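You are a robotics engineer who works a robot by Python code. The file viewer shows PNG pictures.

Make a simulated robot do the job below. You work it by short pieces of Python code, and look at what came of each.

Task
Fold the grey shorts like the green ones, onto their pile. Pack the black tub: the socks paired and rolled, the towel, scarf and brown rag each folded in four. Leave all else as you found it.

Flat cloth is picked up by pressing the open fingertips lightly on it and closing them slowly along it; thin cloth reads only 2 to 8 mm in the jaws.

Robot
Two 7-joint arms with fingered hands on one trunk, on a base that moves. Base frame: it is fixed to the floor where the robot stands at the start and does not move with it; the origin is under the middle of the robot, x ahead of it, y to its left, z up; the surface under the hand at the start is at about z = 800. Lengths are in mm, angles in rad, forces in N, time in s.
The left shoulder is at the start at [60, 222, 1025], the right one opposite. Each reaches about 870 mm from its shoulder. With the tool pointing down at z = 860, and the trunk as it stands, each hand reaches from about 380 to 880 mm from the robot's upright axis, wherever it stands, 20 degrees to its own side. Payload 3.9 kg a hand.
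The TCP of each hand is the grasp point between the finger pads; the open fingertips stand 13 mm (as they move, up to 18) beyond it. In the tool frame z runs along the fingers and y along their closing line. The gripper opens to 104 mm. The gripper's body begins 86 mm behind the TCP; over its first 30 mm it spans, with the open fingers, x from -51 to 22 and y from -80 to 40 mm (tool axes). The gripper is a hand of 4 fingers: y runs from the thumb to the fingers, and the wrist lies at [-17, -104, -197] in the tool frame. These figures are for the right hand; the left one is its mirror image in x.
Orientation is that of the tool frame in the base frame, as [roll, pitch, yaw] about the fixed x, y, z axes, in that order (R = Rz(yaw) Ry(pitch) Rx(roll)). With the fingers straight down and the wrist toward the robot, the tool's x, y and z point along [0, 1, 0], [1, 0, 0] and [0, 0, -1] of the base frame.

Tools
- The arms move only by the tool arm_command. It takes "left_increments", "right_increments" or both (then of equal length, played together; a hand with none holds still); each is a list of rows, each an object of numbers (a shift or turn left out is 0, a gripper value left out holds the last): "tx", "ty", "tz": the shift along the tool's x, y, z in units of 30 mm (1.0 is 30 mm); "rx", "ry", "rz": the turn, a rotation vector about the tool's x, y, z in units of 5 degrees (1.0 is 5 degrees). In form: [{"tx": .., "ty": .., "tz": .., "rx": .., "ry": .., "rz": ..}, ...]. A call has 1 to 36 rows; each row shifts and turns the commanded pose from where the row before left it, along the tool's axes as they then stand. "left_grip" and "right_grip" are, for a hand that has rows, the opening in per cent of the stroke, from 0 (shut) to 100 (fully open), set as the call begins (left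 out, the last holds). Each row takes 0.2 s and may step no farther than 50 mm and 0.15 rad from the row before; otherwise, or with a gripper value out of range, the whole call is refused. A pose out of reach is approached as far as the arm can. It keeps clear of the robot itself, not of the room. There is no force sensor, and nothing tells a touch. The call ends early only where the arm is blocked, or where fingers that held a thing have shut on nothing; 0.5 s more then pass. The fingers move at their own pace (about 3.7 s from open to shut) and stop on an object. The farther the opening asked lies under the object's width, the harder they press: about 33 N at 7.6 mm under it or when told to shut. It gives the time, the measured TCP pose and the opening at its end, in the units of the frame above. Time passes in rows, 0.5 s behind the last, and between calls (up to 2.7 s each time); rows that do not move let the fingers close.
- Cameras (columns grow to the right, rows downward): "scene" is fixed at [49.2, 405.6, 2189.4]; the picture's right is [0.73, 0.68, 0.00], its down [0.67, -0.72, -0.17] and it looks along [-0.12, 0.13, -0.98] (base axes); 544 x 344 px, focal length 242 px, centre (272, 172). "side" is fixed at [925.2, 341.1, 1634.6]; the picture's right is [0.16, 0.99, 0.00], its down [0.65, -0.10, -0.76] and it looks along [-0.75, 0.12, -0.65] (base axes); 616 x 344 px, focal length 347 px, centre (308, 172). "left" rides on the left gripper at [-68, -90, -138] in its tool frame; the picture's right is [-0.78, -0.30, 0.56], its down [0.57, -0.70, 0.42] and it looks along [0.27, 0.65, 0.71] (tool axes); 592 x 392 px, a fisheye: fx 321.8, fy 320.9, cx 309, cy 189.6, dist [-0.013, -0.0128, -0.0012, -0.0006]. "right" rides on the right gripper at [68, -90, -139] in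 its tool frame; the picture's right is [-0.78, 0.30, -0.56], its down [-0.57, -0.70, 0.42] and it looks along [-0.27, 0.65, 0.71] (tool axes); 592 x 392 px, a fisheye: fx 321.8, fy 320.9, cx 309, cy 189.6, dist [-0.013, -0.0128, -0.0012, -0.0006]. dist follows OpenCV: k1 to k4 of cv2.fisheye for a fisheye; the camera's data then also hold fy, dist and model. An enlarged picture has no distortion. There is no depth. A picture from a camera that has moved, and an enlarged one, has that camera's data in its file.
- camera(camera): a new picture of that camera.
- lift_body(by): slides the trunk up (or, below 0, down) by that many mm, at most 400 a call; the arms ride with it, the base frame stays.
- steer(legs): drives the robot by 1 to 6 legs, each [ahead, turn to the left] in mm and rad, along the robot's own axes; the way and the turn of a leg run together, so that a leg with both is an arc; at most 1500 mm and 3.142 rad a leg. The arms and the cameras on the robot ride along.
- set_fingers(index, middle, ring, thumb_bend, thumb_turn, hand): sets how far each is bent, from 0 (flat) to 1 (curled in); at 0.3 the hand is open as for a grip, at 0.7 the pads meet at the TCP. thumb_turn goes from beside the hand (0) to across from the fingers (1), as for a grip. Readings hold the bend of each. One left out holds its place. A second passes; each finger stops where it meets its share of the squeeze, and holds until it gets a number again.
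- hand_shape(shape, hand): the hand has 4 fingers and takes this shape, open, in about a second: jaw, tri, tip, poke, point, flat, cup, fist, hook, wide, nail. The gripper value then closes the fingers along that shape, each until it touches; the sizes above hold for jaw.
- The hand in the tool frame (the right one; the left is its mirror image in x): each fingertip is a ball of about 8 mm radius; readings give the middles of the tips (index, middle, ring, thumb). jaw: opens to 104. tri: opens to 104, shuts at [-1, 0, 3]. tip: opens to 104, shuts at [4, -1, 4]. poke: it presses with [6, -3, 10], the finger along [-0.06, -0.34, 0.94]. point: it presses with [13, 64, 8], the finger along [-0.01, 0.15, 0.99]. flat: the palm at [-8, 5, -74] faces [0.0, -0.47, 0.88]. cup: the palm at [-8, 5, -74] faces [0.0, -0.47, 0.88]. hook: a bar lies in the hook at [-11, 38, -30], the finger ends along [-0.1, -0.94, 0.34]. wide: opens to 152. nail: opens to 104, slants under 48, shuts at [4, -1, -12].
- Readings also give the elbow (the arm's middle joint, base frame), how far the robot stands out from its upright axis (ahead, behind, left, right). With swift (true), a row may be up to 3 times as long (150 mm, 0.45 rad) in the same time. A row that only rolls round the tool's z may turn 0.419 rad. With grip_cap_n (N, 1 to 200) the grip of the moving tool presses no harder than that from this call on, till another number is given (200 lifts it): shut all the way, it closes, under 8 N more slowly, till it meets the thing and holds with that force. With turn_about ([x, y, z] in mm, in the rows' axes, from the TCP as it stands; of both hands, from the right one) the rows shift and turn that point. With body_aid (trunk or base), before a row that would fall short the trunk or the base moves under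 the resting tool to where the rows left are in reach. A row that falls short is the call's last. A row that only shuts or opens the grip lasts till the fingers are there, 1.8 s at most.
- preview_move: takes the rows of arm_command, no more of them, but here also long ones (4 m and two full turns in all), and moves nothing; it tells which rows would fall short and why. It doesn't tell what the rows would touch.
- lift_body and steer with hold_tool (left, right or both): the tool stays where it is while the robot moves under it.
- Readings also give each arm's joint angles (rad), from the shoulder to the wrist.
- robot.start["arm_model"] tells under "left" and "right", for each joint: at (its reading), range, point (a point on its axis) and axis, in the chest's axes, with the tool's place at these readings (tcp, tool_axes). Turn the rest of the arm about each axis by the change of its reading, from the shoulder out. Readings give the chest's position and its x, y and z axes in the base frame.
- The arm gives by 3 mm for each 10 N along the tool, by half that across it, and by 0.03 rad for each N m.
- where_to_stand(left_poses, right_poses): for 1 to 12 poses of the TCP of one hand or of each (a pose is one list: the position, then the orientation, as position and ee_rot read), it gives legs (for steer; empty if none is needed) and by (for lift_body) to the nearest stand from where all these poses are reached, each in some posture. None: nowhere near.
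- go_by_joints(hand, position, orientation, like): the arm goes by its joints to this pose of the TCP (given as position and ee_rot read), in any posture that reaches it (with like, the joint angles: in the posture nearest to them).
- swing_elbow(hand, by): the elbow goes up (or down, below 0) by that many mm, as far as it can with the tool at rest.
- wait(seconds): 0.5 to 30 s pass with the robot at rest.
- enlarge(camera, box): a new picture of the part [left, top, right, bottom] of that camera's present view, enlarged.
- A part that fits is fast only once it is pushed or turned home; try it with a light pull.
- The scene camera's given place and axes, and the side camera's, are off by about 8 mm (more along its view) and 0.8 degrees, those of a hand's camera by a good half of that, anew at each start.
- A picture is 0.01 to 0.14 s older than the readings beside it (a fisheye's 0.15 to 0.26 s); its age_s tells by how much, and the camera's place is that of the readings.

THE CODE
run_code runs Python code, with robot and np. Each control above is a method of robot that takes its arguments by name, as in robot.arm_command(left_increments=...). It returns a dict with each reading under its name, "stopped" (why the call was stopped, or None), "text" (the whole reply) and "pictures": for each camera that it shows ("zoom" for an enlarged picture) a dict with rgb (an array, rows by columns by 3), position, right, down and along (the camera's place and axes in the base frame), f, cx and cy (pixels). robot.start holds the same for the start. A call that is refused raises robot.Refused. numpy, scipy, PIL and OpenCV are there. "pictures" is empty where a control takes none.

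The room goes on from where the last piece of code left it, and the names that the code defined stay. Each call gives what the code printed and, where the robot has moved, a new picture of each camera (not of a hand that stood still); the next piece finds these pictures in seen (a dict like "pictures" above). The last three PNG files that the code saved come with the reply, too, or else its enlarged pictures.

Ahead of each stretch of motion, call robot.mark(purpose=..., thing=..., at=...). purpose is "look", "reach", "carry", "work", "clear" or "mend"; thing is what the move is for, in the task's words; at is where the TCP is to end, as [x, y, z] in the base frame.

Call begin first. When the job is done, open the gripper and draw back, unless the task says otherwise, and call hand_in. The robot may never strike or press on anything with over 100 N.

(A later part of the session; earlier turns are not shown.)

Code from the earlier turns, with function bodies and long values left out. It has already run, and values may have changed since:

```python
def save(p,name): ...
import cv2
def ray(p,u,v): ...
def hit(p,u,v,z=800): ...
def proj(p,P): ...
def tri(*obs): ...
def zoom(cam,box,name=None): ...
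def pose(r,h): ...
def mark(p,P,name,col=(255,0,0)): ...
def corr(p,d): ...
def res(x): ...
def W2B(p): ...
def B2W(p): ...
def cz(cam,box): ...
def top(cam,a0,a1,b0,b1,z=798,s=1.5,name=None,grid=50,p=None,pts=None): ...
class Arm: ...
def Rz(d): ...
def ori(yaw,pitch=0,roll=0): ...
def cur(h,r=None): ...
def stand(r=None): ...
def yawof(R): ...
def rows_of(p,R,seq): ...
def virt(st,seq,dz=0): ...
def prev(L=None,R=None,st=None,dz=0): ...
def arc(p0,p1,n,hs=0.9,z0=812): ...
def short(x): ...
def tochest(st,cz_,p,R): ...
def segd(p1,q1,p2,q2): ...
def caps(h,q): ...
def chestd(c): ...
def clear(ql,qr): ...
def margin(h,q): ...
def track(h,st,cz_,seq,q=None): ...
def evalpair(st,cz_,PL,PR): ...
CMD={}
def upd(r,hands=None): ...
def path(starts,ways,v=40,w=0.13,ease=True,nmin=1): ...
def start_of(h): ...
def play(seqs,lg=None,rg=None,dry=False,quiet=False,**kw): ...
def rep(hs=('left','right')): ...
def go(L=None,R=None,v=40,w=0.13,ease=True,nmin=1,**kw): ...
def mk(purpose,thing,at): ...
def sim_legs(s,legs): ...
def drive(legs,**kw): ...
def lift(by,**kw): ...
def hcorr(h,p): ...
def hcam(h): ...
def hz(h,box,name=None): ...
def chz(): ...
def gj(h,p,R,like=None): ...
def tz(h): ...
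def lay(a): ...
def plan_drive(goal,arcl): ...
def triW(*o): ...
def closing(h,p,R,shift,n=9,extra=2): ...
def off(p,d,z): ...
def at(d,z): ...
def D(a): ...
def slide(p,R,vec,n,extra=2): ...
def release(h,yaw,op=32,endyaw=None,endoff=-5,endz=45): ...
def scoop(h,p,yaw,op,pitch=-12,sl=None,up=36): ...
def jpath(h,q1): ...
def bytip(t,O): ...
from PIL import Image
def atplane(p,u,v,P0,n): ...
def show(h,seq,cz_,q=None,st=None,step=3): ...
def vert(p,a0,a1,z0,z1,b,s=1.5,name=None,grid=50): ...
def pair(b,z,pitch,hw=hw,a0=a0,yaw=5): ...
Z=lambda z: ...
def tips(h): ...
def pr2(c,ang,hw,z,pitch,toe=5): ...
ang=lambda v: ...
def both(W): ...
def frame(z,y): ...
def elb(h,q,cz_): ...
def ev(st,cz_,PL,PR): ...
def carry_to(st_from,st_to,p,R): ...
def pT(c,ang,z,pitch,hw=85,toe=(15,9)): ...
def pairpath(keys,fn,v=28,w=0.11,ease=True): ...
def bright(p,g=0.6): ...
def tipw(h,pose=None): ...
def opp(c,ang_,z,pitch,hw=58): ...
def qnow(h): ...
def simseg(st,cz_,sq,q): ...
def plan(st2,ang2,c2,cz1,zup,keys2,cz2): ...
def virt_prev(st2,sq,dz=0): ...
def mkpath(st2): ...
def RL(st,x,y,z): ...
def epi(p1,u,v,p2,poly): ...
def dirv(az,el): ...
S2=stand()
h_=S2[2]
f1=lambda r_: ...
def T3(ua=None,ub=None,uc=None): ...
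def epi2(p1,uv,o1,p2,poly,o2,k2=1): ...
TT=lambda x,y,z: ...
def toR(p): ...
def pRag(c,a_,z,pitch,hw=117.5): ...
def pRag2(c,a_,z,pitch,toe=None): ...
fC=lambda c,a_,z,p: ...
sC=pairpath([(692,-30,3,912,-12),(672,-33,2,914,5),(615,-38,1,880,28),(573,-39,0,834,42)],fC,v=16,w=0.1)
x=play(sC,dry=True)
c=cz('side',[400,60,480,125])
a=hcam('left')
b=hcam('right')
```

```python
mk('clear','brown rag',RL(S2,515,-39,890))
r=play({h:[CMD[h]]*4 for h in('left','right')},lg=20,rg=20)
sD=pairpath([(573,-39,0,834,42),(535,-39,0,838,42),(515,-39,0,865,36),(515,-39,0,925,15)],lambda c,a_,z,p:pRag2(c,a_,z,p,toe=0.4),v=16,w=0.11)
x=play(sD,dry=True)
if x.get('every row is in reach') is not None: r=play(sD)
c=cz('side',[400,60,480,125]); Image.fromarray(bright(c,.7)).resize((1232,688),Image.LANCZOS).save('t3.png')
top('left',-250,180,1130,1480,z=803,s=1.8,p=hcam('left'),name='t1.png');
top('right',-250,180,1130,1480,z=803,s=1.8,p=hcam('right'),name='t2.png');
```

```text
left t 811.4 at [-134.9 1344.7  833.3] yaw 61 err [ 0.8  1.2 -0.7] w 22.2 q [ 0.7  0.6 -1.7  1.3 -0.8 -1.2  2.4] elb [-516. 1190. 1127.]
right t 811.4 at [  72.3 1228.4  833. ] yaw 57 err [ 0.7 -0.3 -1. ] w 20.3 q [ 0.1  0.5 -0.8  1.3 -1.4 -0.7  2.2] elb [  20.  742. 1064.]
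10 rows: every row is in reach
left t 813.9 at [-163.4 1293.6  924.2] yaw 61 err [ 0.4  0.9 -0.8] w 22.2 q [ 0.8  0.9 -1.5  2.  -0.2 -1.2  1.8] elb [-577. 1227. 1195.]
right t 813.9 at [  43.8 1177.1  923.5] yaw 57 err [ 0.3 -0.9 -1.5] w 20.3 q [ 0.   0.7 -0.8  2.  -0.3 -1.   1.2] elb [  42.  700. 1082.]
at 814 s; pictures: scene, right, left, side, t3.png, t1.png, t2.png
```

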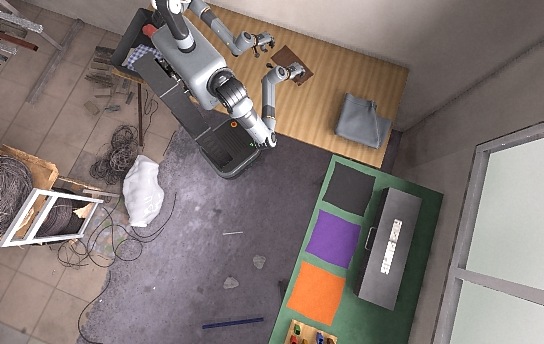

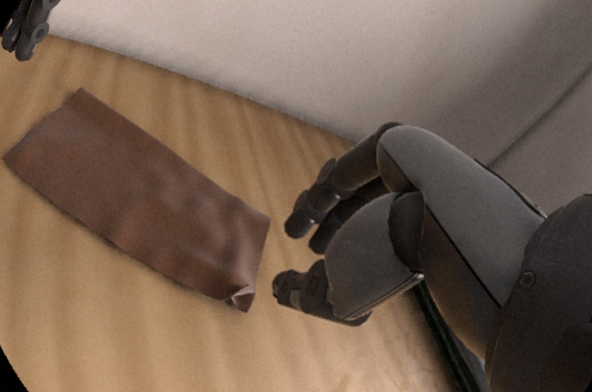

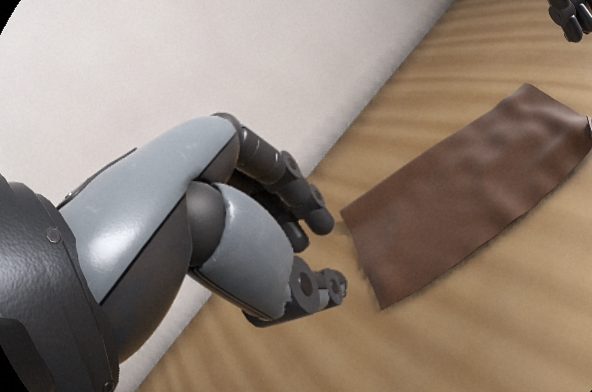

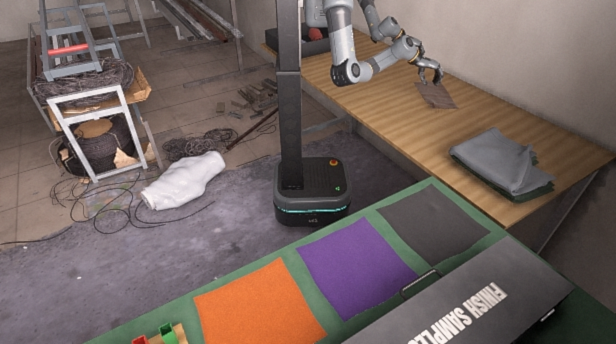

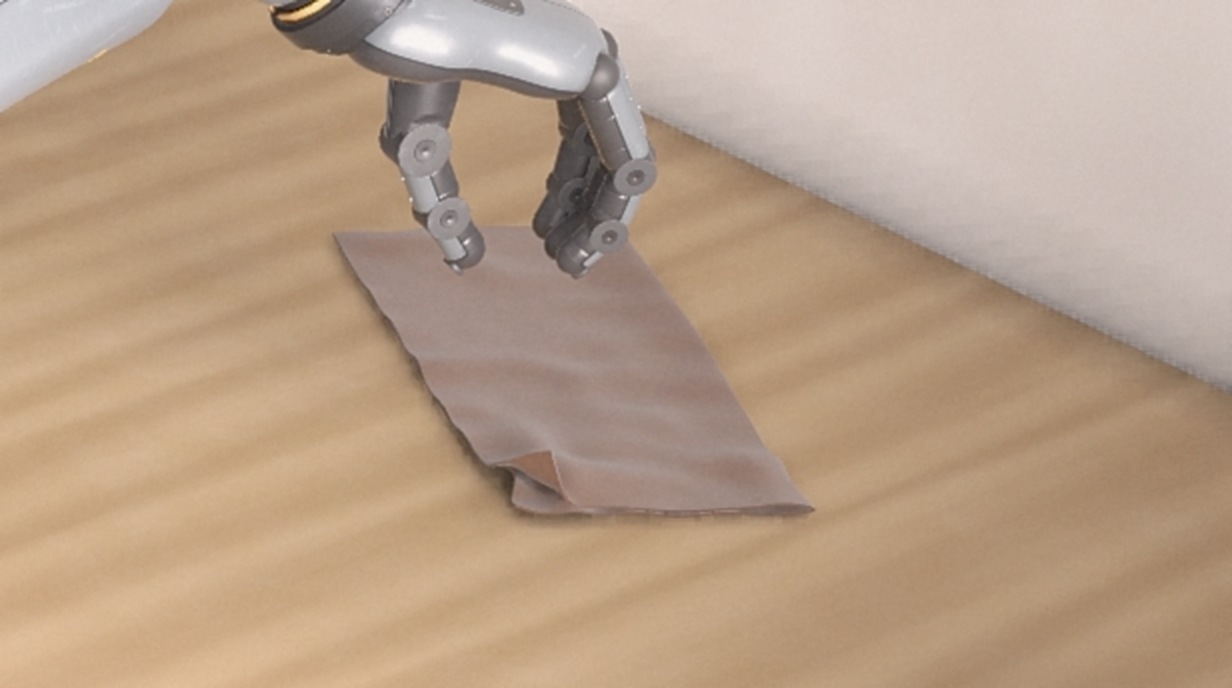

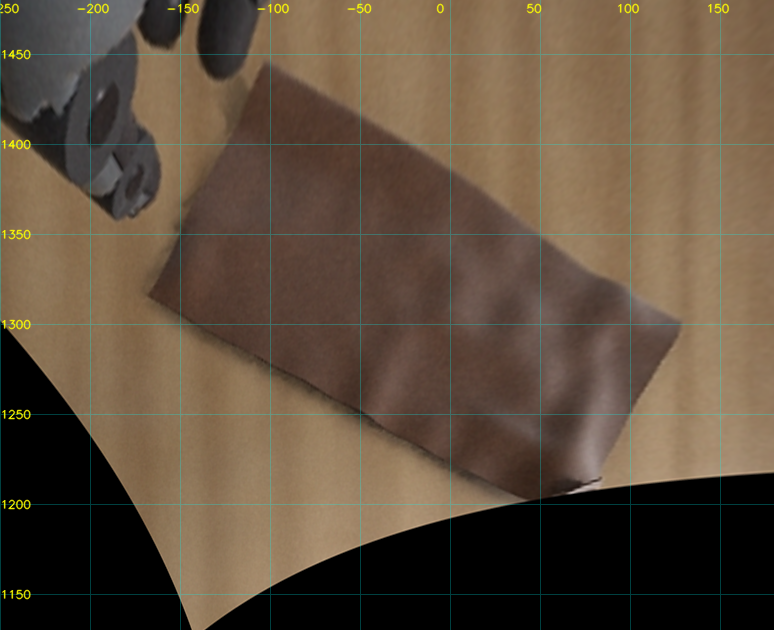

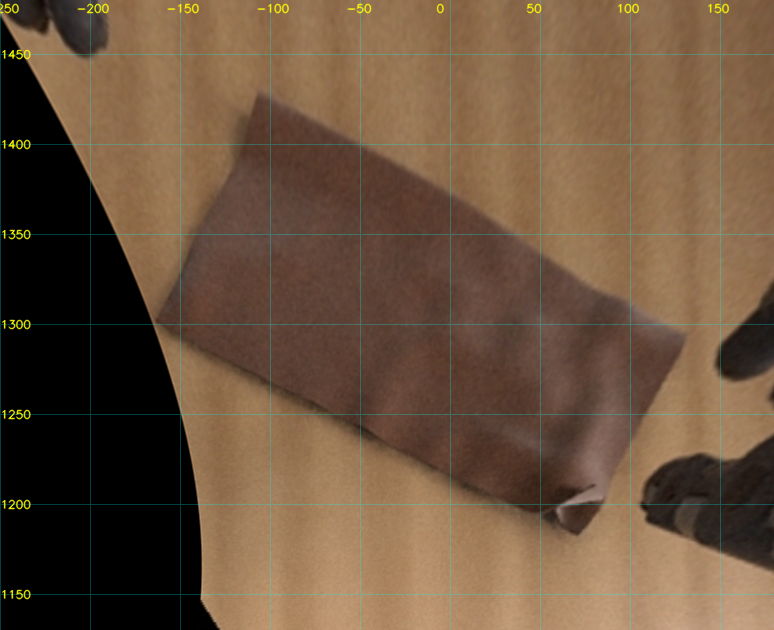

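```python
def opp2(c,ang_,z,pitch,hw=50,p0=2.5):
    "opposite-facing pair, RIGHT hand on the +90 side (far); ang_: yaw of left"
    u=np.array([-np.sin(np.radians(ang_)),np.cos(np.radians(ang_)),0]); c=np.array([c[0],c[1],z*1.])
    return (c-hw*u,ori(ang_,p0+pitch)),(c+hw*u,ori(ang_+180,p0-pitch))
cR=(-17,1304); aR=-28.5
q0=(qnow('left'),qnow('right'))
for fwd in (0,40):
  st=sim_legs(stand(),[(fwd,0)])
  for cz_ in (1323,1280):
    for nm,fn_ in (('R far',opp2),('L far',lambda c,a_,z,p:opp(c,a_,z,p,hw=50))):
        Ph=fn_(cR,aR,925,0); Pl=fn_(cR,aR,812,0)
        stt={h:carry_to(st,stand(),*start_of(h)) for h in('left','right')}
        stt={h:(stt[h][0]+[0,0,cz_-chz()],stt[h][1]) for h in stt}
        s=path(stt,{'left':[Ph[0],Pl[0]],'right':[Ph[1],Pl[1]]})
        q,t=simseg(st,cz_,s,q0); print(fwd,cz_,nm,t)
for st2 in [(-502,721,133),(-480,700,125),(-460,720,130)]:
    for c_,z,p in [((-995,1000),1030,0),((-995,1000),960,0),((-860,1000),855,-15),((-800,1000),960,0),((-930,1000),855,15)]:
        print(c_,z,ev(st2,1300,*opp2(c_,0,z,p)))
```

```text
0 1323 R far e 33 m 0.53 0.06 clr -33 qL [ 0.8  0.3 -1.   1.1  1.4 -0.9 -1. ] qR [ 1.1  0.  -0.7  0.1  1.6 -1.1 -1.7]
0 1323 L far e 48 m 0.49 0.50 clr -48 qL [ 1.   0.1 -0.9  0.6  1.6 -1.  -1.3] qR [ 0.7  0.5 -0.9  1.2  1.5 -1.  -1.1]
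0 1280 R far e 3 m 0.51 0.31 clr -8 qL [ 0.8  0.4 -1.   1.3  1.4 -0.9 -0.9] qR [ 1.1  0.1 -0.7  0.3  1.6 -1.1 -1.5]
0 1280 L far e 22 m 0.49 0.45 clr -25 qL [ 1.   0.1 -0.9  0.5  1.6 -1.  -1.3] qR [ 0.7  0.6 -0.9  1.4  1.5 -1.  -1. ]
40 1323 R far e 0 m 0.52 0.52 clr -6 qL [ 0.7  0.4 -1.1  1.4  1.3 -0.8 -0.8] qR [ 0.8  0.3 -0.8  0.7  1.5 -1.1 -1.4]
40 1323 L far e 1 m 0.33 0.47 clr -7 qL [ 1.  -0.  -0.8  0.4  1.6 -1.  -1.4] qR [ 0.6  0.6 -1.   1.4  1.4 -0.9 -1. ]
40 1280 R far e 0 m 0.47 0.50 clr -6 qL [ 0.7  0.5 -1.1  1.5  1.3 -0.8 -0.7] qR [ 0.8  0.4 -0.8  1.   1.5 -1.1 -1.2]
40 1280 L far e 0 m 0.53 0.39 clr -6 qL [ 0.9  0.2 -0.9  0.9  1.5 -1.  -1.1] qR [ 0.6  0.7 -1.   1.6  1.4 -0.9 -0.9]
(-995, 1000) 1030 (-502, 721, 133) 1300 e 0 0 clr -6 m 0.33 0.74 elb 1241 1159 qL [ 0.9  1.  -0.8  1.6  2.  -1.7 -1.6] qR [ 1.   0.3 -1.   1.6  0.7 -1.1  0.5]
(-995, 1000) 960 (-502, 721, 133) 1300 e 0 0 clr -6 m 0.38 0.68 elb 1207 1126 qL [ 0.8  1.  -0.8  1.5  1.9 -1.6 -1.7] qR [ 0.8  0.3 -1.   1.5  0.6 -1.   0.4]
(-860, 1000) 855 (-502, 721, 133) 1300 e 0 0 clr -6 m 0.58 0.69 elb 1144 1031 qL [ 0.6  0.8 -1.1  1.9  1.3 -1.3 -1.3] qR [ 0.1  0.4 -0.9  1.8  0.2 -0.6  0.2]
(-800, 1000) 960 (-502, 721, 133) 1300 e 0 0 clr -6 m 0.41 0.28 elb 1165 1085 qL [ 0.6  0.9 -0.9  2.1  1.7 -1.4 -1.2] qR [ 0.3  0.7 -0.9  2.2  0.4 -1.1  0.4]
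(-930, 1000) 855 (-502, 721, 133) 1300 e 0 0 clr -6 m 0.36 0.67 elb 1137 1107 qL [ 0.7  0.7 -0.8  1.3  1.9 -1.6 -1.9] qR [ 0.8  0.3 -1.1  1.4  0.7 -1.1  0.4]
(-995, 1000) 1030 (-480, 700, 125) 1300 e 0 0 clr -6 m 0.31 0.54 elb 1244 1191 qL [ 0.8  1.2 -0.7  1.6  2.  -1.7 -1.6] qR [ 1.1  0.1 -1.1  1.3  0.8 -1.   0.4]
(-995, 1000) 960 (-480, 700, 125) 1300 e 0 0 clr -6 m 0.37 0.48 elb 1211 1163 qL [ 0.7  1.1 -0.7  1.5  1.9 -1.6 -1.7] qR [ 1.1  0.1 -1.1  1.2  0.8 -0.9  0.3]
(-860, 1000) 855 (-480, 700, 125) 1300 e 0 0 clr -6 m 0.57 0.70 elb 1153 1038 qL [ 0.5  1.  -0.9  1.9  1.4 -1.3 -1.3] qR [ 0.3  0.3 -1.   1.6  0.4 -0.6  0.1]
(-800, 1000) 960 (-480, 700, 125) 1300 e 0 0 clr -6 m 0.40 0.48 elb 1172 1091 qL [ 0.5  1.  -0.7  2.1  1.7 -1.4 -1.2] qR [ 0.5  0.5 -1.   2.   0.6 -1.1  0.3]
(-930, 1000) 855 (-480, 700, 125) 1300 e 0 0 clr -6 m 0.35 0.44 elb 1141 1140 qL [ 0.6  0.8 -0.7  1.2  1.9 -1.7 -1.9] qR [ 1.   0.  -1.2  1.1  0.8 -1.   0.3]
(-995, 1000) 1030 (-460, 720, 130) 1300 e 0 0 clr -6 m 0.28 0.58 elb 1249 1185 qL [ 0.9  1.1 -0.8  1.5  2.  -1.7 -1.7] qR [ 1.1  0.2 -1.1  1.3  0.8 -1.   0.4]
(-995, 1000) 960 (-460, 720, 130) 1300 e 0 0 clr -6 m 0.33 0.52 elb 1215 1157 qL [ 0.8  1.  -0.8  1.4  1.9 -1.7 -1.8] qR [ 1.   0.1 -1.1  1.2  0.7 -0.9  0.4]
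(-860, 1000) 855 (-460, 720, 130) 1300 e 0 0 clr -6 m 0.63 0.71 elb 1154 1033 qL [ 0.6  0.9 -1.   1.9  1.4 -1.3 -1.4] qR [ 0.3  0.3 -0.9  1.6  0.2 -0.6  0.2]
(-800, 1000) 960 (-460, 720, 130) 1300 e 0 0 clr -6 m 0.46 0.45 elb 1176 1088 qL [ 0.6  1.  -0.8  2.1  1.8 -1.4 -1.3] qR [ 0.5  0.6 -1.   2.1  0.5 -1.1  0.4]
(-930, 1000) 855 (-460, 720, 130) 1300 e 0 0 clr -6 m 0.30 0.48 elb 1147 1135 qL [ 0.7  0.7 -0.8  1.1  1.9 -1.7 -1.9] qR [ 0.9  0.1 -1.2  1.1  0.8 -1.   0.3]
at 814 s; pictures: none, as the robot has not moved
```

```python
st=sim_legs(stand(),[(45,0)])
stt={h:carry_to(st,stand(),*start_of(h)) for h in('left','right')}
for hw in (48,52,56):
    Ph=opp2(cR,aR,905,0,hw=hw); Pl=opp2(cR,aR,812,0,hw=hw)
    mid=[((stt[h][0]+Ph[i][0])/2+[0,0,10],ori(h_+(-45 if i==0 else 45),8)) for i,h in enumerate(('left','right'))]
    mid=[(mid[0][0]+Rz(h_)@np.array([-10,25,0.]),mid[0][1]),(mid[1][0]+Rz(h_)@np.array([15,-25,0.]),mid[1][1])]
    s=path(stt,{'left':[mid[0],Ph[0],Pl[0]],'right':[mid[1],Ph[1],Pl[1]]},v=28,w=0.12)
    tl=track('left',st,chz(),s['left'],q=q0[0]); tr=track('right',st,chz(),s['right'],q=q0[1])
    print(hw,[round(clear(a_[0],b_[0])) for a_,b_ in zip(tl,tr)])
    x=virt_prev(st,s)
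```

```text
48 [45, 65, 86, 106, 114, 107, 99, 92, 78, 57, 35, 17, 1, -8, -10, -10, -10, -10, -10]
19 rows: every row is in reach
52 [45, 65, 86, 106, 115, 107, 100, 94, 81, 60, 39, 23, 8, 0, -3, -3, -3, -3, -3]
19 rows: every row is in reach
56 [45, 66, 86, 106, 115, 108, 102, 96, 83, 64, 44, 30, 14, 7, 5, 5, 5, 5, 5]
19 rows: every row is in reach
at 814 s; pictures: scene, side
```

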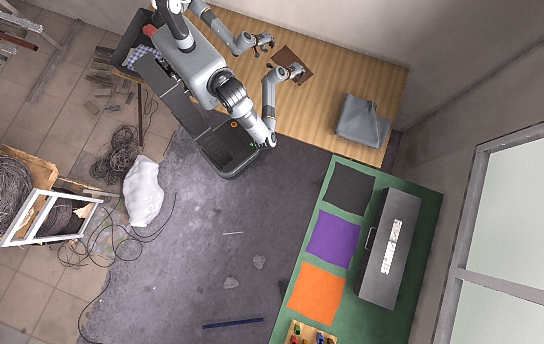

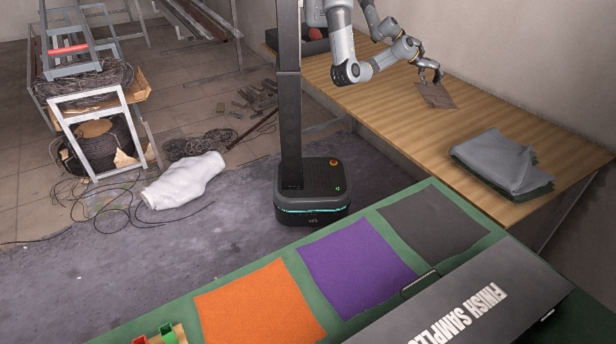

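```python
hw=49
Ph=opp2(cR,aR,925,0,hw=hw,p0=1); stt={h:start_of(h) for h in('left','right')}
mid=[((stt[h][0]+Ph[i][0])/2+[0,0,10],ori(h_+(-45 if i==0 else 45),8)) for i,h in enumerate(('left','right'))]
mid=[(mid[0][0]+Rz(h_)@np.array([-10,25,0.]),mid[0][1]),(mid[1][0]+Rz(h_)@np.array([15,-25,0.]),mid[1][1])]
s=path(stt,{'left':[mid[0],Ph[0]],'right':[mid[1],Ph[1]]},v=28,w=0.12)
x=play(s,dry=True)
Pl=opp2(cR,aR,810+70,0,hw=hw,p0=1)
s2=path({'left':Ph[0],'right':Ph[1]},{'left':[Pl[0]],'right':[Pl[1]]})
x2=play({h:s[h]+s2[h] for h in s},dry=True)
if x.get('every row is in reach') is not None and x2.get('every row is in reach') is not None:
    mk('reach','brown rag',(cR[0],cR[1],925)); r=play(s,lg=62,rg=62)
    T=[q for h in('left','right') for q in tipw(h)]
    top('left',-220,180,1130,1480,z=803,s=2,p=hcam('left'),name='t1.png',pts=T,grid=25);
    top('right',-220,180,1130,1480,z=803,s=2,p=hcam('right'),name='t2.png',pts=T,grid=25);
```

```text
16 rows: every row is in reach
18 rows: every row is in reach
left t 817.6 at [ -39.9 1262.   924. ] yaw -29 err [ 0.5  1.1 -1. ] w 63.6 q [ 1.7  0.5 -2.4  1.4  0.4  0.4  1.1] elb [-371. 1251. 1358.]
right t 817.6 at [   7.  1347.2  924.4] yaw 151 err [ 0.6  0.2 -0.6] w 64.7 q [ 1.1  0.5 -1.1  0.9  1.8 -1.1 -1.2] elb [  71.  976. 1224.]
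at 818 s; pictures: scene, right, left, side, t1.png, t2.png
```

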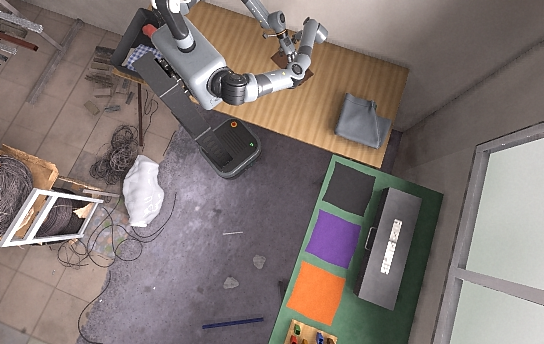

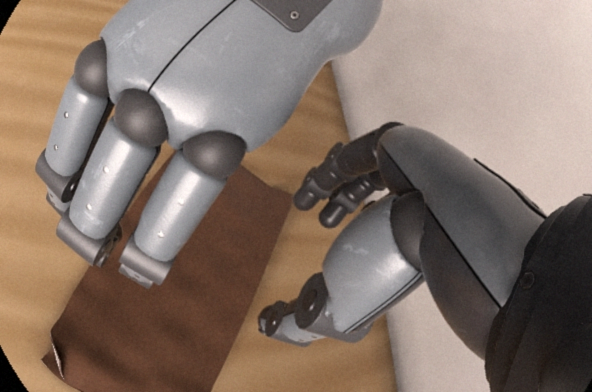

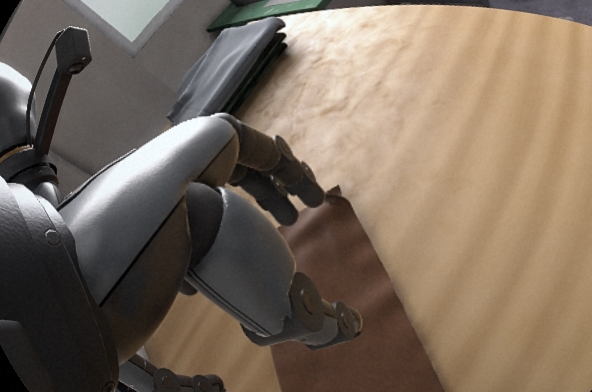

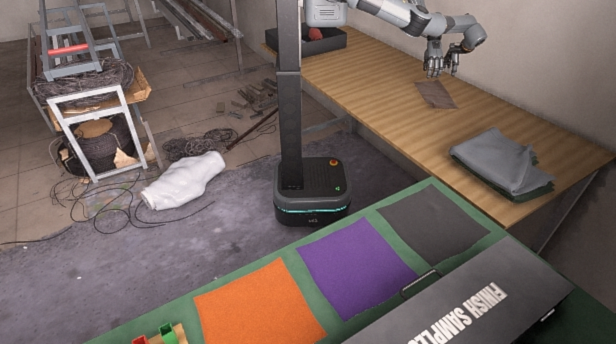

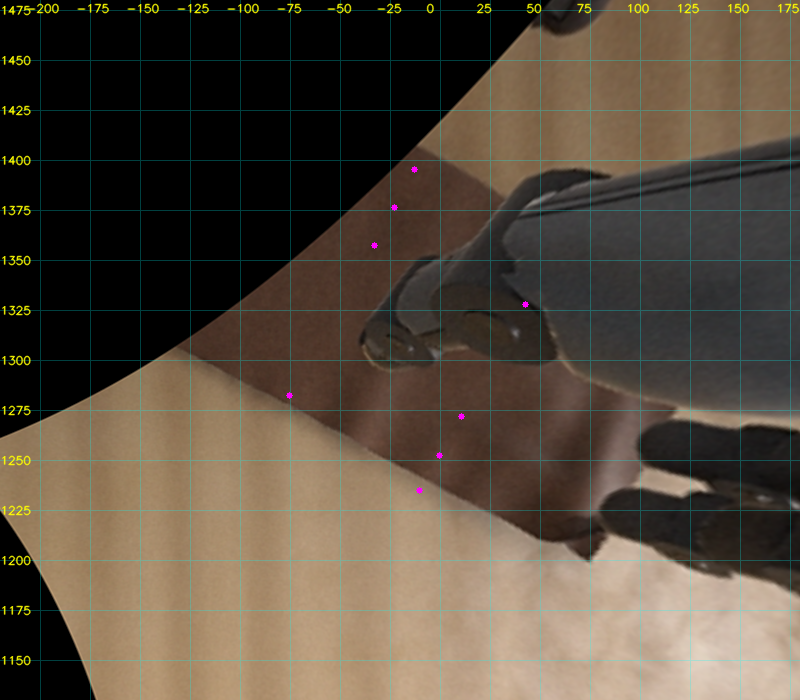

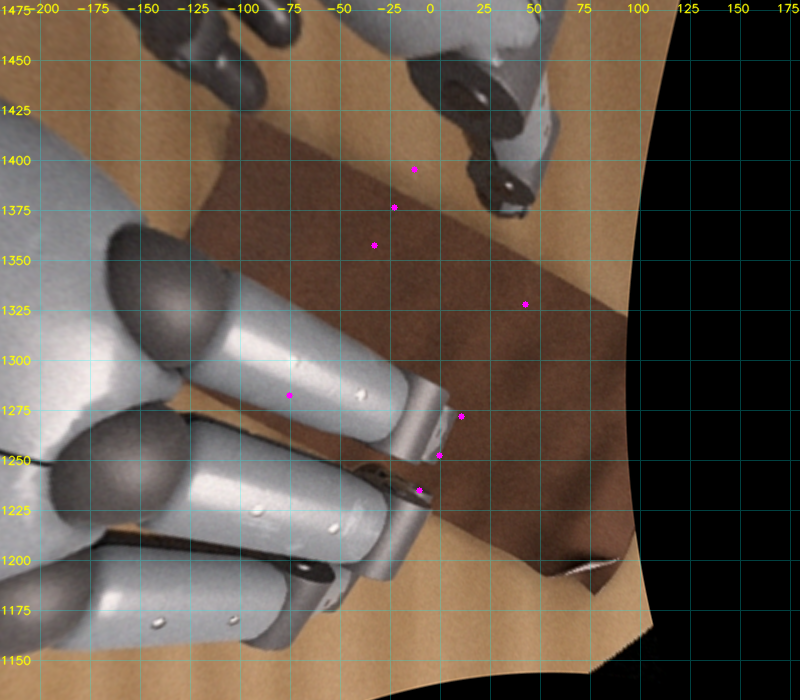

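```python
b=hz('right',[20,120,330,340]); im=b['rgb'].copy()
for q in list(tipw('left'))+list(tipw('right')):
    u,v=proj(b,W2B(q[None]))[0]; cv2.circle(im,(int(u),int(v)),4,(255,0,255),-1)
Image.fromarray(im).save('t1.png')
c=cz('side',[410,40,475,115]); im=c['rgb'].copy(); im=cv2.resize(im,None,fx=2,fy=2,interpolation=cv2.INTER_CUBIC)
for q in list(tipw('left'))+list(tipw('right')):
    u,v=proj(c,W2B(q[None]))[0]*2; cv2.circle(im,(int(u),int(v)),4,(255,0,255),-1)
Image.fromarray(im).save('t2.png')
uu=np.array([-np.sin(np.radians(aR)),np.cos(np.radians(aR)),0])
for d in (8,15):
    x=go(L=[(Pl[0][0]+uu*d,Pl[0][1])],R=[Pl[1]],dry=True)
```

```text
2 rows: every row is in reach
2 rows: every row is in reach
at 818 s; pictures: scene, side, t1.png, t2.png
```

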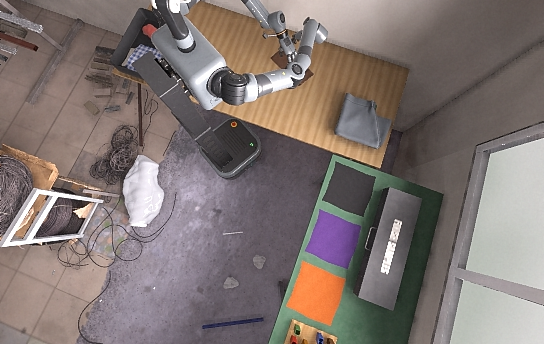

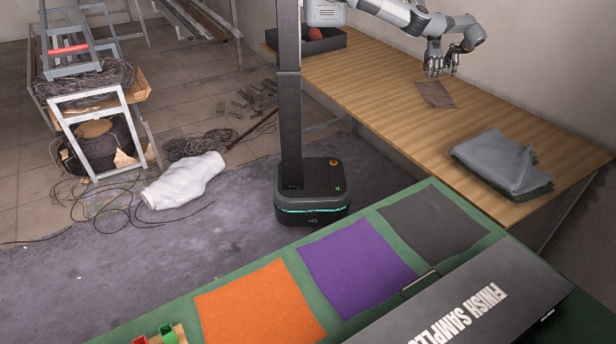

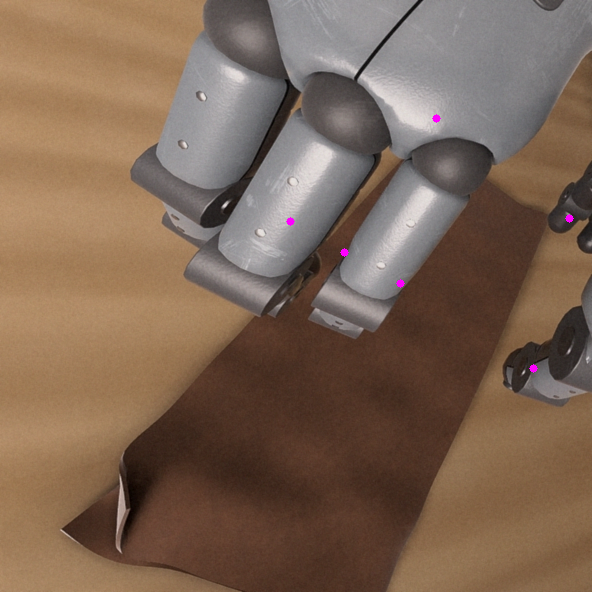

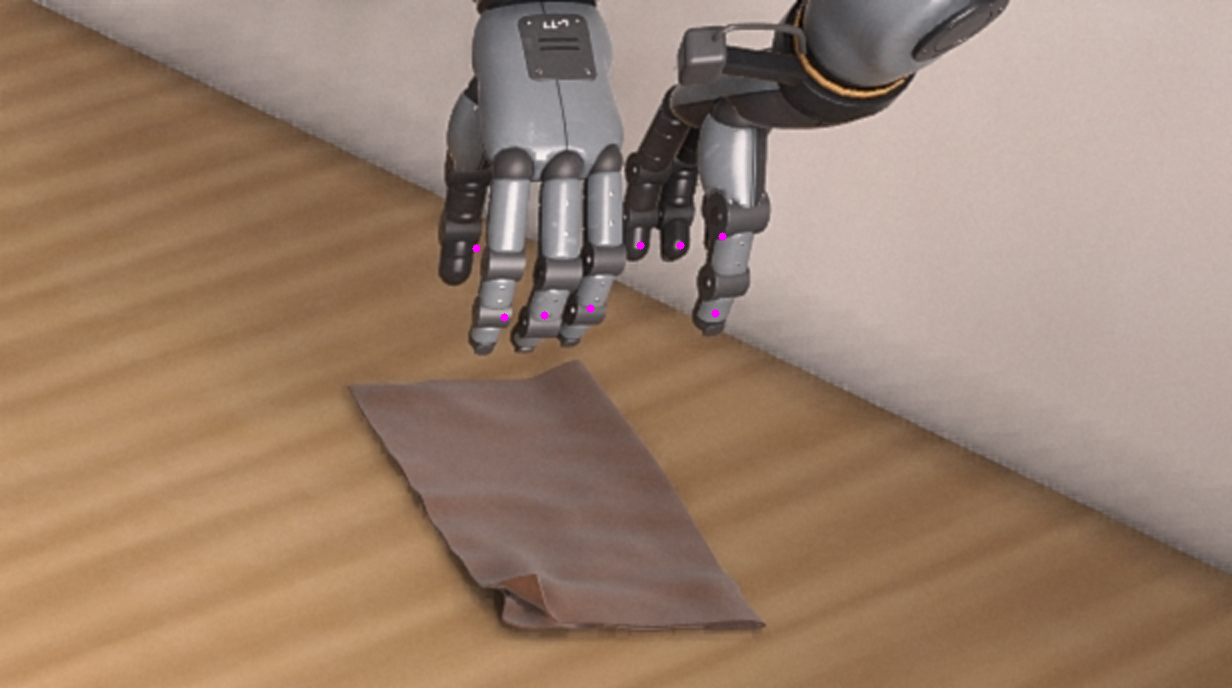

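```python
ee=np.array([np.cos(np.radians(aR)),np.sin(np.radians(aR)),0])
PL=(Z(0)+Ph[0][0]*[1,1,0]+uu*13-ee*6+[0,0,818.5],ori(aR,1)) if False else (Ph[0][0]*[1,1,0]+uu*13-ee*6+[0,0,818.5],ori(aR,1))
PR=(Ph[1][0]*[1,1,0]+ee*3+[0,0,812.5],ori(aR+180,1))
mk('reach','brown rag',(cR[0],cR[1],813))
lift(-68)
WL=[(PL[0]+[0,0,20],PL[1]),PL]; WR=[(PR[0]+[0,0,20],PR[1]),PR]
x=go(L=WL,R=WR,v=14,dry=True)
if x.get('every row is in reach') is not None:
    r=go(L=WL,R=WR,v=14); tips('left'); tips('right')
a=hz('left',[200,120,440,392],'t1.png'); b=hz('right',[170,120,430,392],'t2.png')
c=cz('side',[405,60,470,120]); Image.fromarray(bright(c,.7)).resize((1232,688),Image.LANCZOS).save('t3.png')
```

```text
chest [-618.6, 613.0, 1255.1] None
5 rows: every row is in reach
left t 820.4 at [ -39.4 1274.9  819. ] yaw -29 err [ 0.  -0.3  0.5] w 64.0 q [ 1.6  0.4 -2.4  1.2  0.5  0.5  1.1] elb [-361. 1246. 1254.]
right t 820.4 at [   8.9 1345.3  812.2] yaw 151 err [-0.2 -0.4 -0.3] w 64.7 q [ 1.1  0.3 -1.1  0.7  1.8 -1.1 -1.3] elb [  43.  989. 1141.]
left tips [[-9.7, 39.2, 4.9], [10.6, 39.3, 4.1], [32.8, 40.0, 0.7], [0.6, -40.9, 2.7]] z [814.6 815.4 818.7 815.8]
right tips [[10.1, 39.8, 4.0], [-11.2, 40.1, 4.5], [-32.6, 40.1, 0.2], [-0.1, -41.0, 2.8]] z [808.7 808.3 812.6 808.8]
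at 820 s; pictures: scene, right, left, side, t1.png, t2.png, t3.png
```

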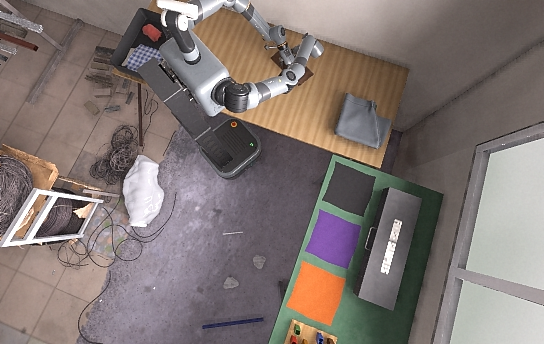

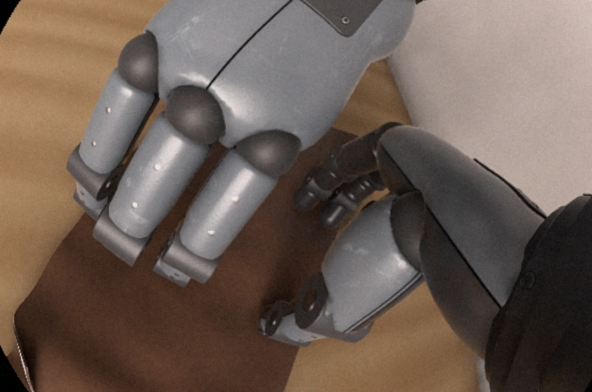

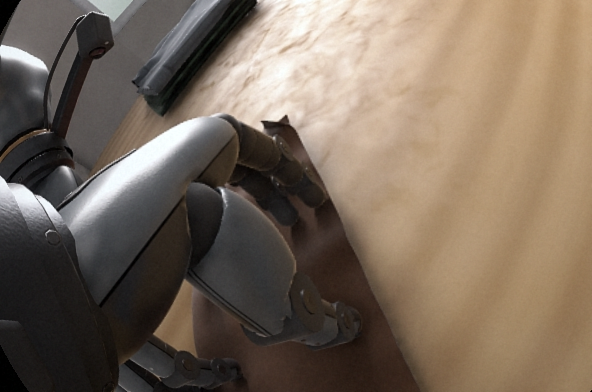

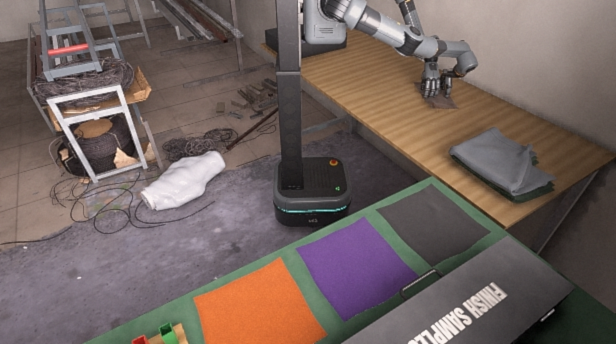

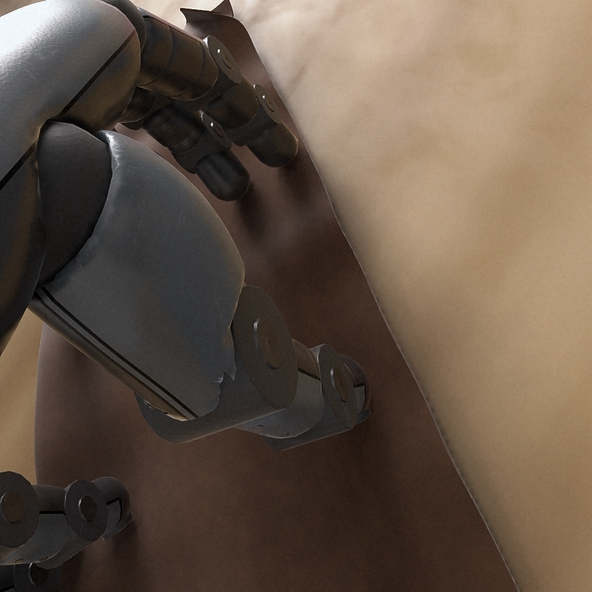

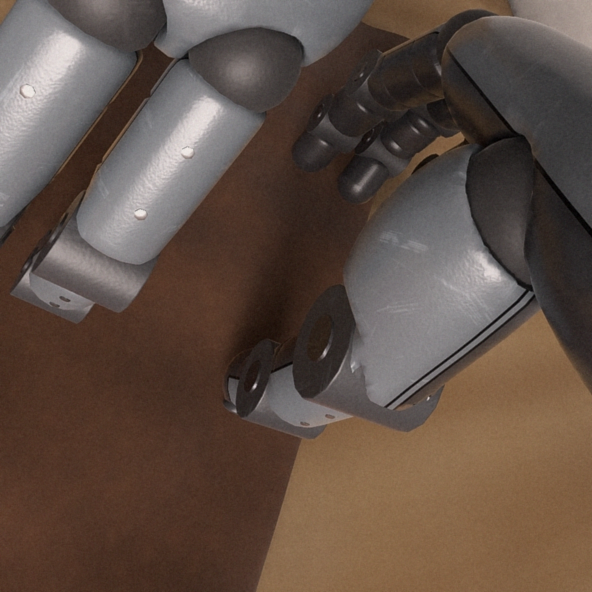

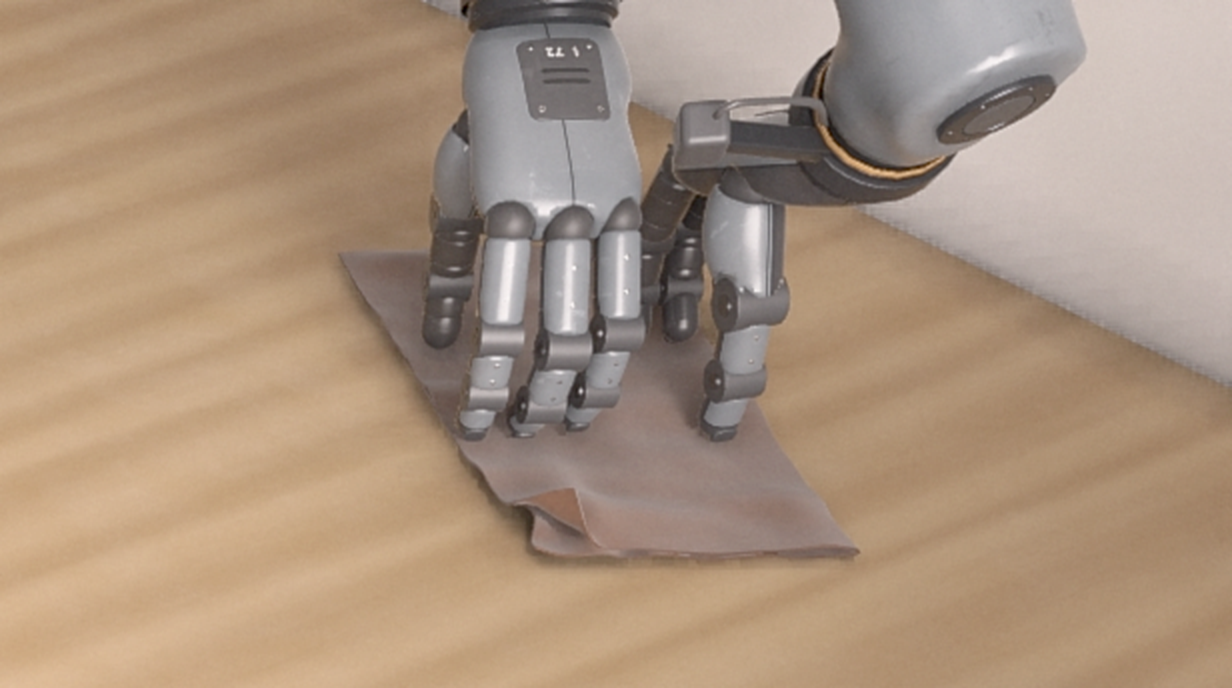

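```python
mk('work','brown rag',(cR[0],cR[1],812))
PL=(PL[0]*[1,1,0]+[0,0,815.5],PL[1]); PR=(PR[0]*[1,1,0]-uu*1+[0,0,808.5],PR[1])
r=go(L=[PL],R=[PR],v=22)
eL=cur('left')[0][2]-PL[0][2]; eR=cur('right')[0][2]-PR[0][2]; print(eL,eR)
if eL>1.5 and eR>1.5:
    n=14
    sq={'left':[(PL[0],ori(aR,1+1.5*min(1,(i+1)/11))) for i in range(n)],'right':[(PR[0],ori(aR+180,1+1.5*min(1,(i+1)/11))) for i in range(n)]}
    r=play(sq,lg=0,rg=0,grip_cap_n=7); tips('left'); tips('right')
a=hz('left',[200,120,440,392],'t1.png'); b=hz('right',[170,120,430,392],'t2.png')
c=cz('side',[405,60,470,120]); Image.fromarray(bright(c,.7)).resize((1232,688),Image.LANCZOS).save('t3.png')
```

```text
left t 821.1 at [ -39.5 1275.   818.5] yaw -28 err [-0.  -0.2  3. ] w 64.0 q [ 1.6  0.4 -2.4  1.2  0.5  0.5  1.1] elb [-360. 1245. 1253.]
right t 821.1 at [   8.3 1345.2  811.2] yaw 151 err [-0.3  0.4  2.7] w 64.7 q [ 1.1  0.3 -1.1  0.7  1.8 -1.1 -1.3] elb [  40.  991. 1141.]
2.9999999999998863 2.699999999999932
left t 824.3 at [ -40.2 1275.4  819.7] yaw -28 err [-0.7  0.2  4.2] w 0.0 q [ 1.5  0.4 -2.4  1.2  0.5  0.5  1.1] elb [-367. 1248. 1250.]
right t 824.3 at [   7.8 1345.1  812.2] yaw 151 err [-0.7  0.3  3.7] w 0.0 q [ 1.1  0.3 -1.   0.7  1.8 -1.1 -1.3] elb [  39.  990. 1140.]
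left tips [[-6.6, 1.1, 3.8], [10.9, 1.7, 4.2], [29.3, 1.4, 0.4], [0.7, -16.1, 3.3]] z [815.9 815.6 819.4 815.8]
right tips [[6.9, -0.8, 3.9], [-11.2, 1.4, 4.1], [-28.6, -0.3, 0.2], [-0.4, -19.3, 3.1]] z [808.3 808.2 812.  808.3]
at 824 s; pictures: scene, right, left, side, t1.png, t2.png, t3.png
```

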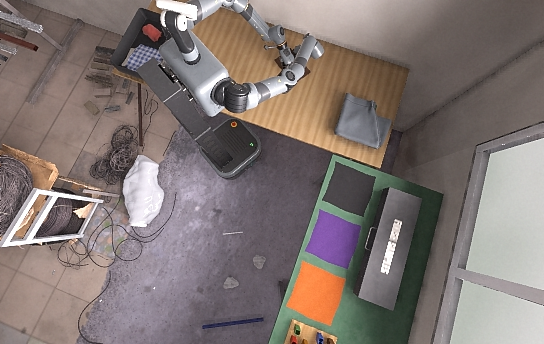

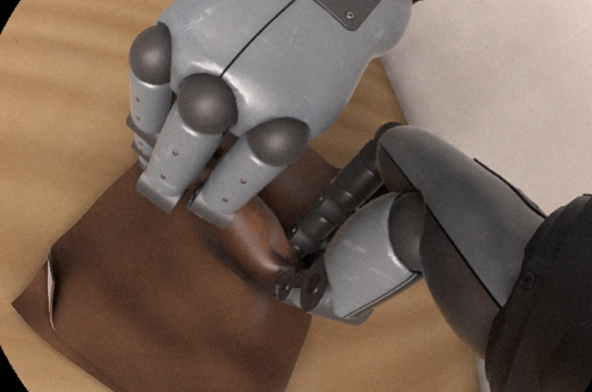

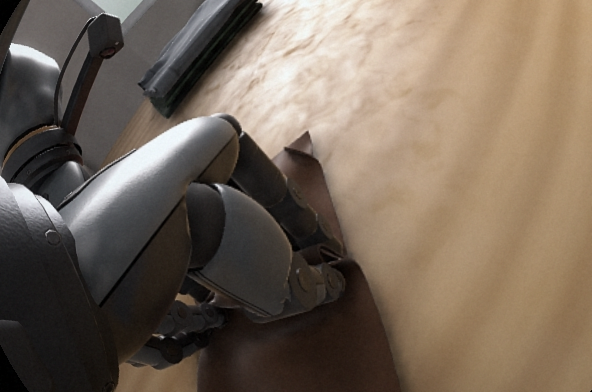

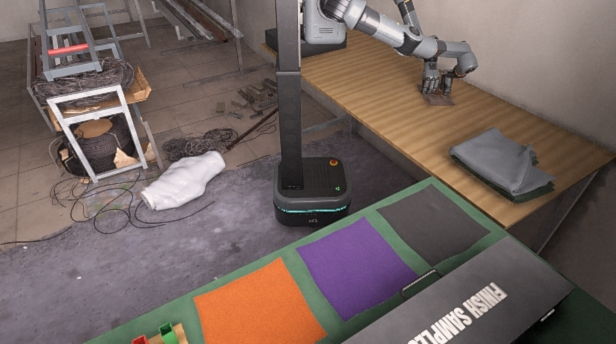

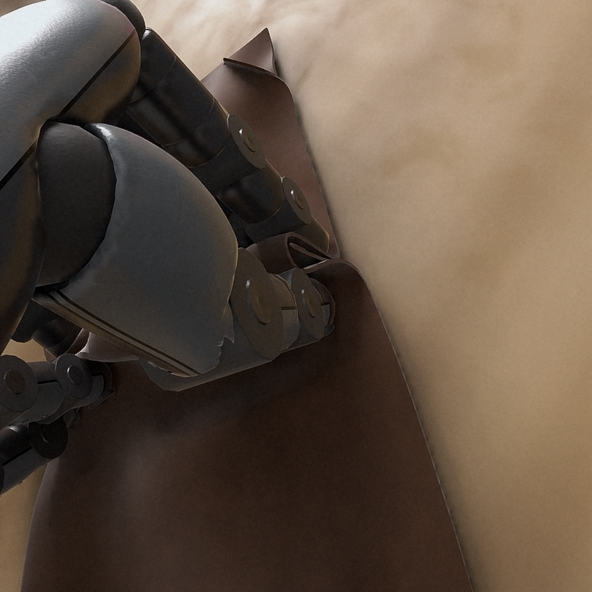

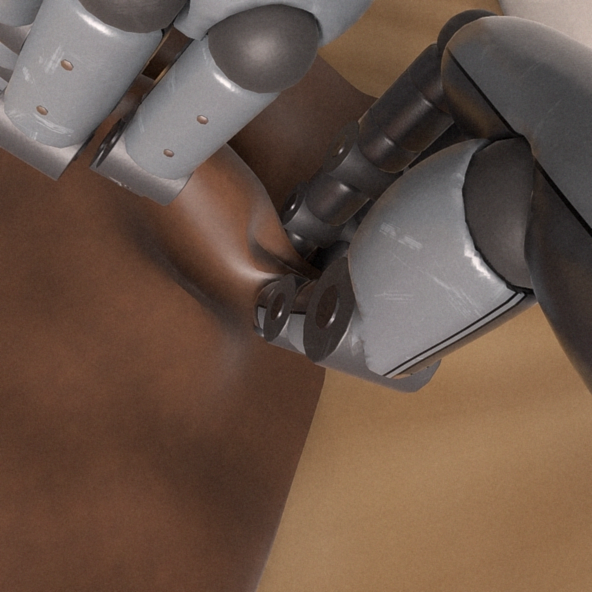

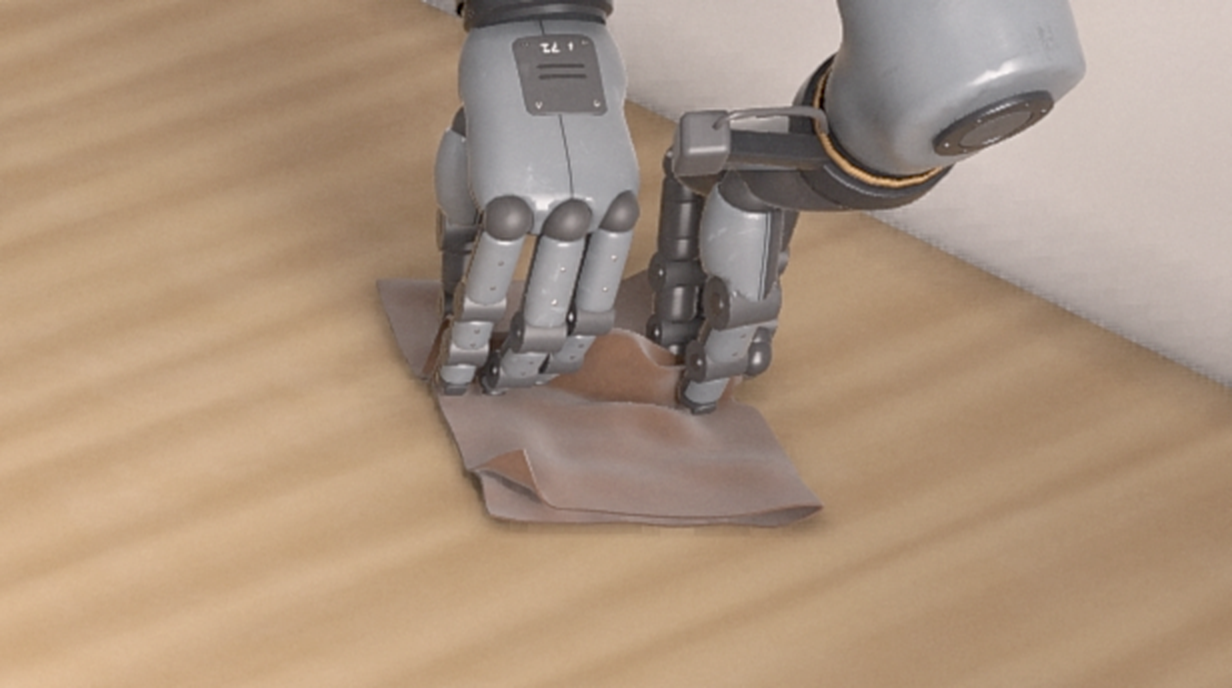

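```python
PL=(PL[0],ori(aR,2.5)); PR=(PR[0],ori(aR+180,2.5))
r=play({'left':[PL]*3,'right':[PR]*3},lg=0,rg=0,grip_cap_n=14)
r=go(L=[(PL[0]*[1,1,0]+[0,0,854],PL[1])],R=[(PR[0]*[1,1,0]+[0,0,846.5],PR[1])],v=12)
a=hz('left',[200,120,440,392],'t1.png'); b=hz('right',[170,120,430,392],'t2.png')
c=cz('side',[405,60,470,120]); Image.fromarray(bright(c,.7)).resize((1232,688),Image.LANCZOS).save('t3.png')
```

```text
left t 825.0 at [ -40.  1275.5  819.6] yaw -28 err [-0.6  0.3  4.1] w 0.0 q [ 1.5  0.4 -2.4  1.2  0.5  0.5  1.1] elb [-368. 1249. 1249.]
right t 825.0 at [   7.6 1345.1  812.2] yaw 151 err [-0.9  0.4  3.7] w 0.0 q [ 1.1  0.3 -1.   0.7  1.8 -1.1 -1.3] elb [  40.  990. 1140.]
left t 826.5 at [ -39.7 1275.9  853.7] yaw -28 err [-0.2  0.6 -0.3] w 0.0 q [ 1.6  0.5 -2.4  1.3  0.4  0.5  1.1] elb [-374. 1252. 1280.]
right t 826.5 at [   8.6 1344.9  845.7] yaw 151 err [ 0.1  0.2 -0.8] w 0.0 q [ 1.1  0.5 -1.1  0.9  1.9 -1.1 -1.2] elb [  69.  975. 1151.]
at 826 s; pictures: scene, right, left, side, t1.png, t2.png, t3.png
```

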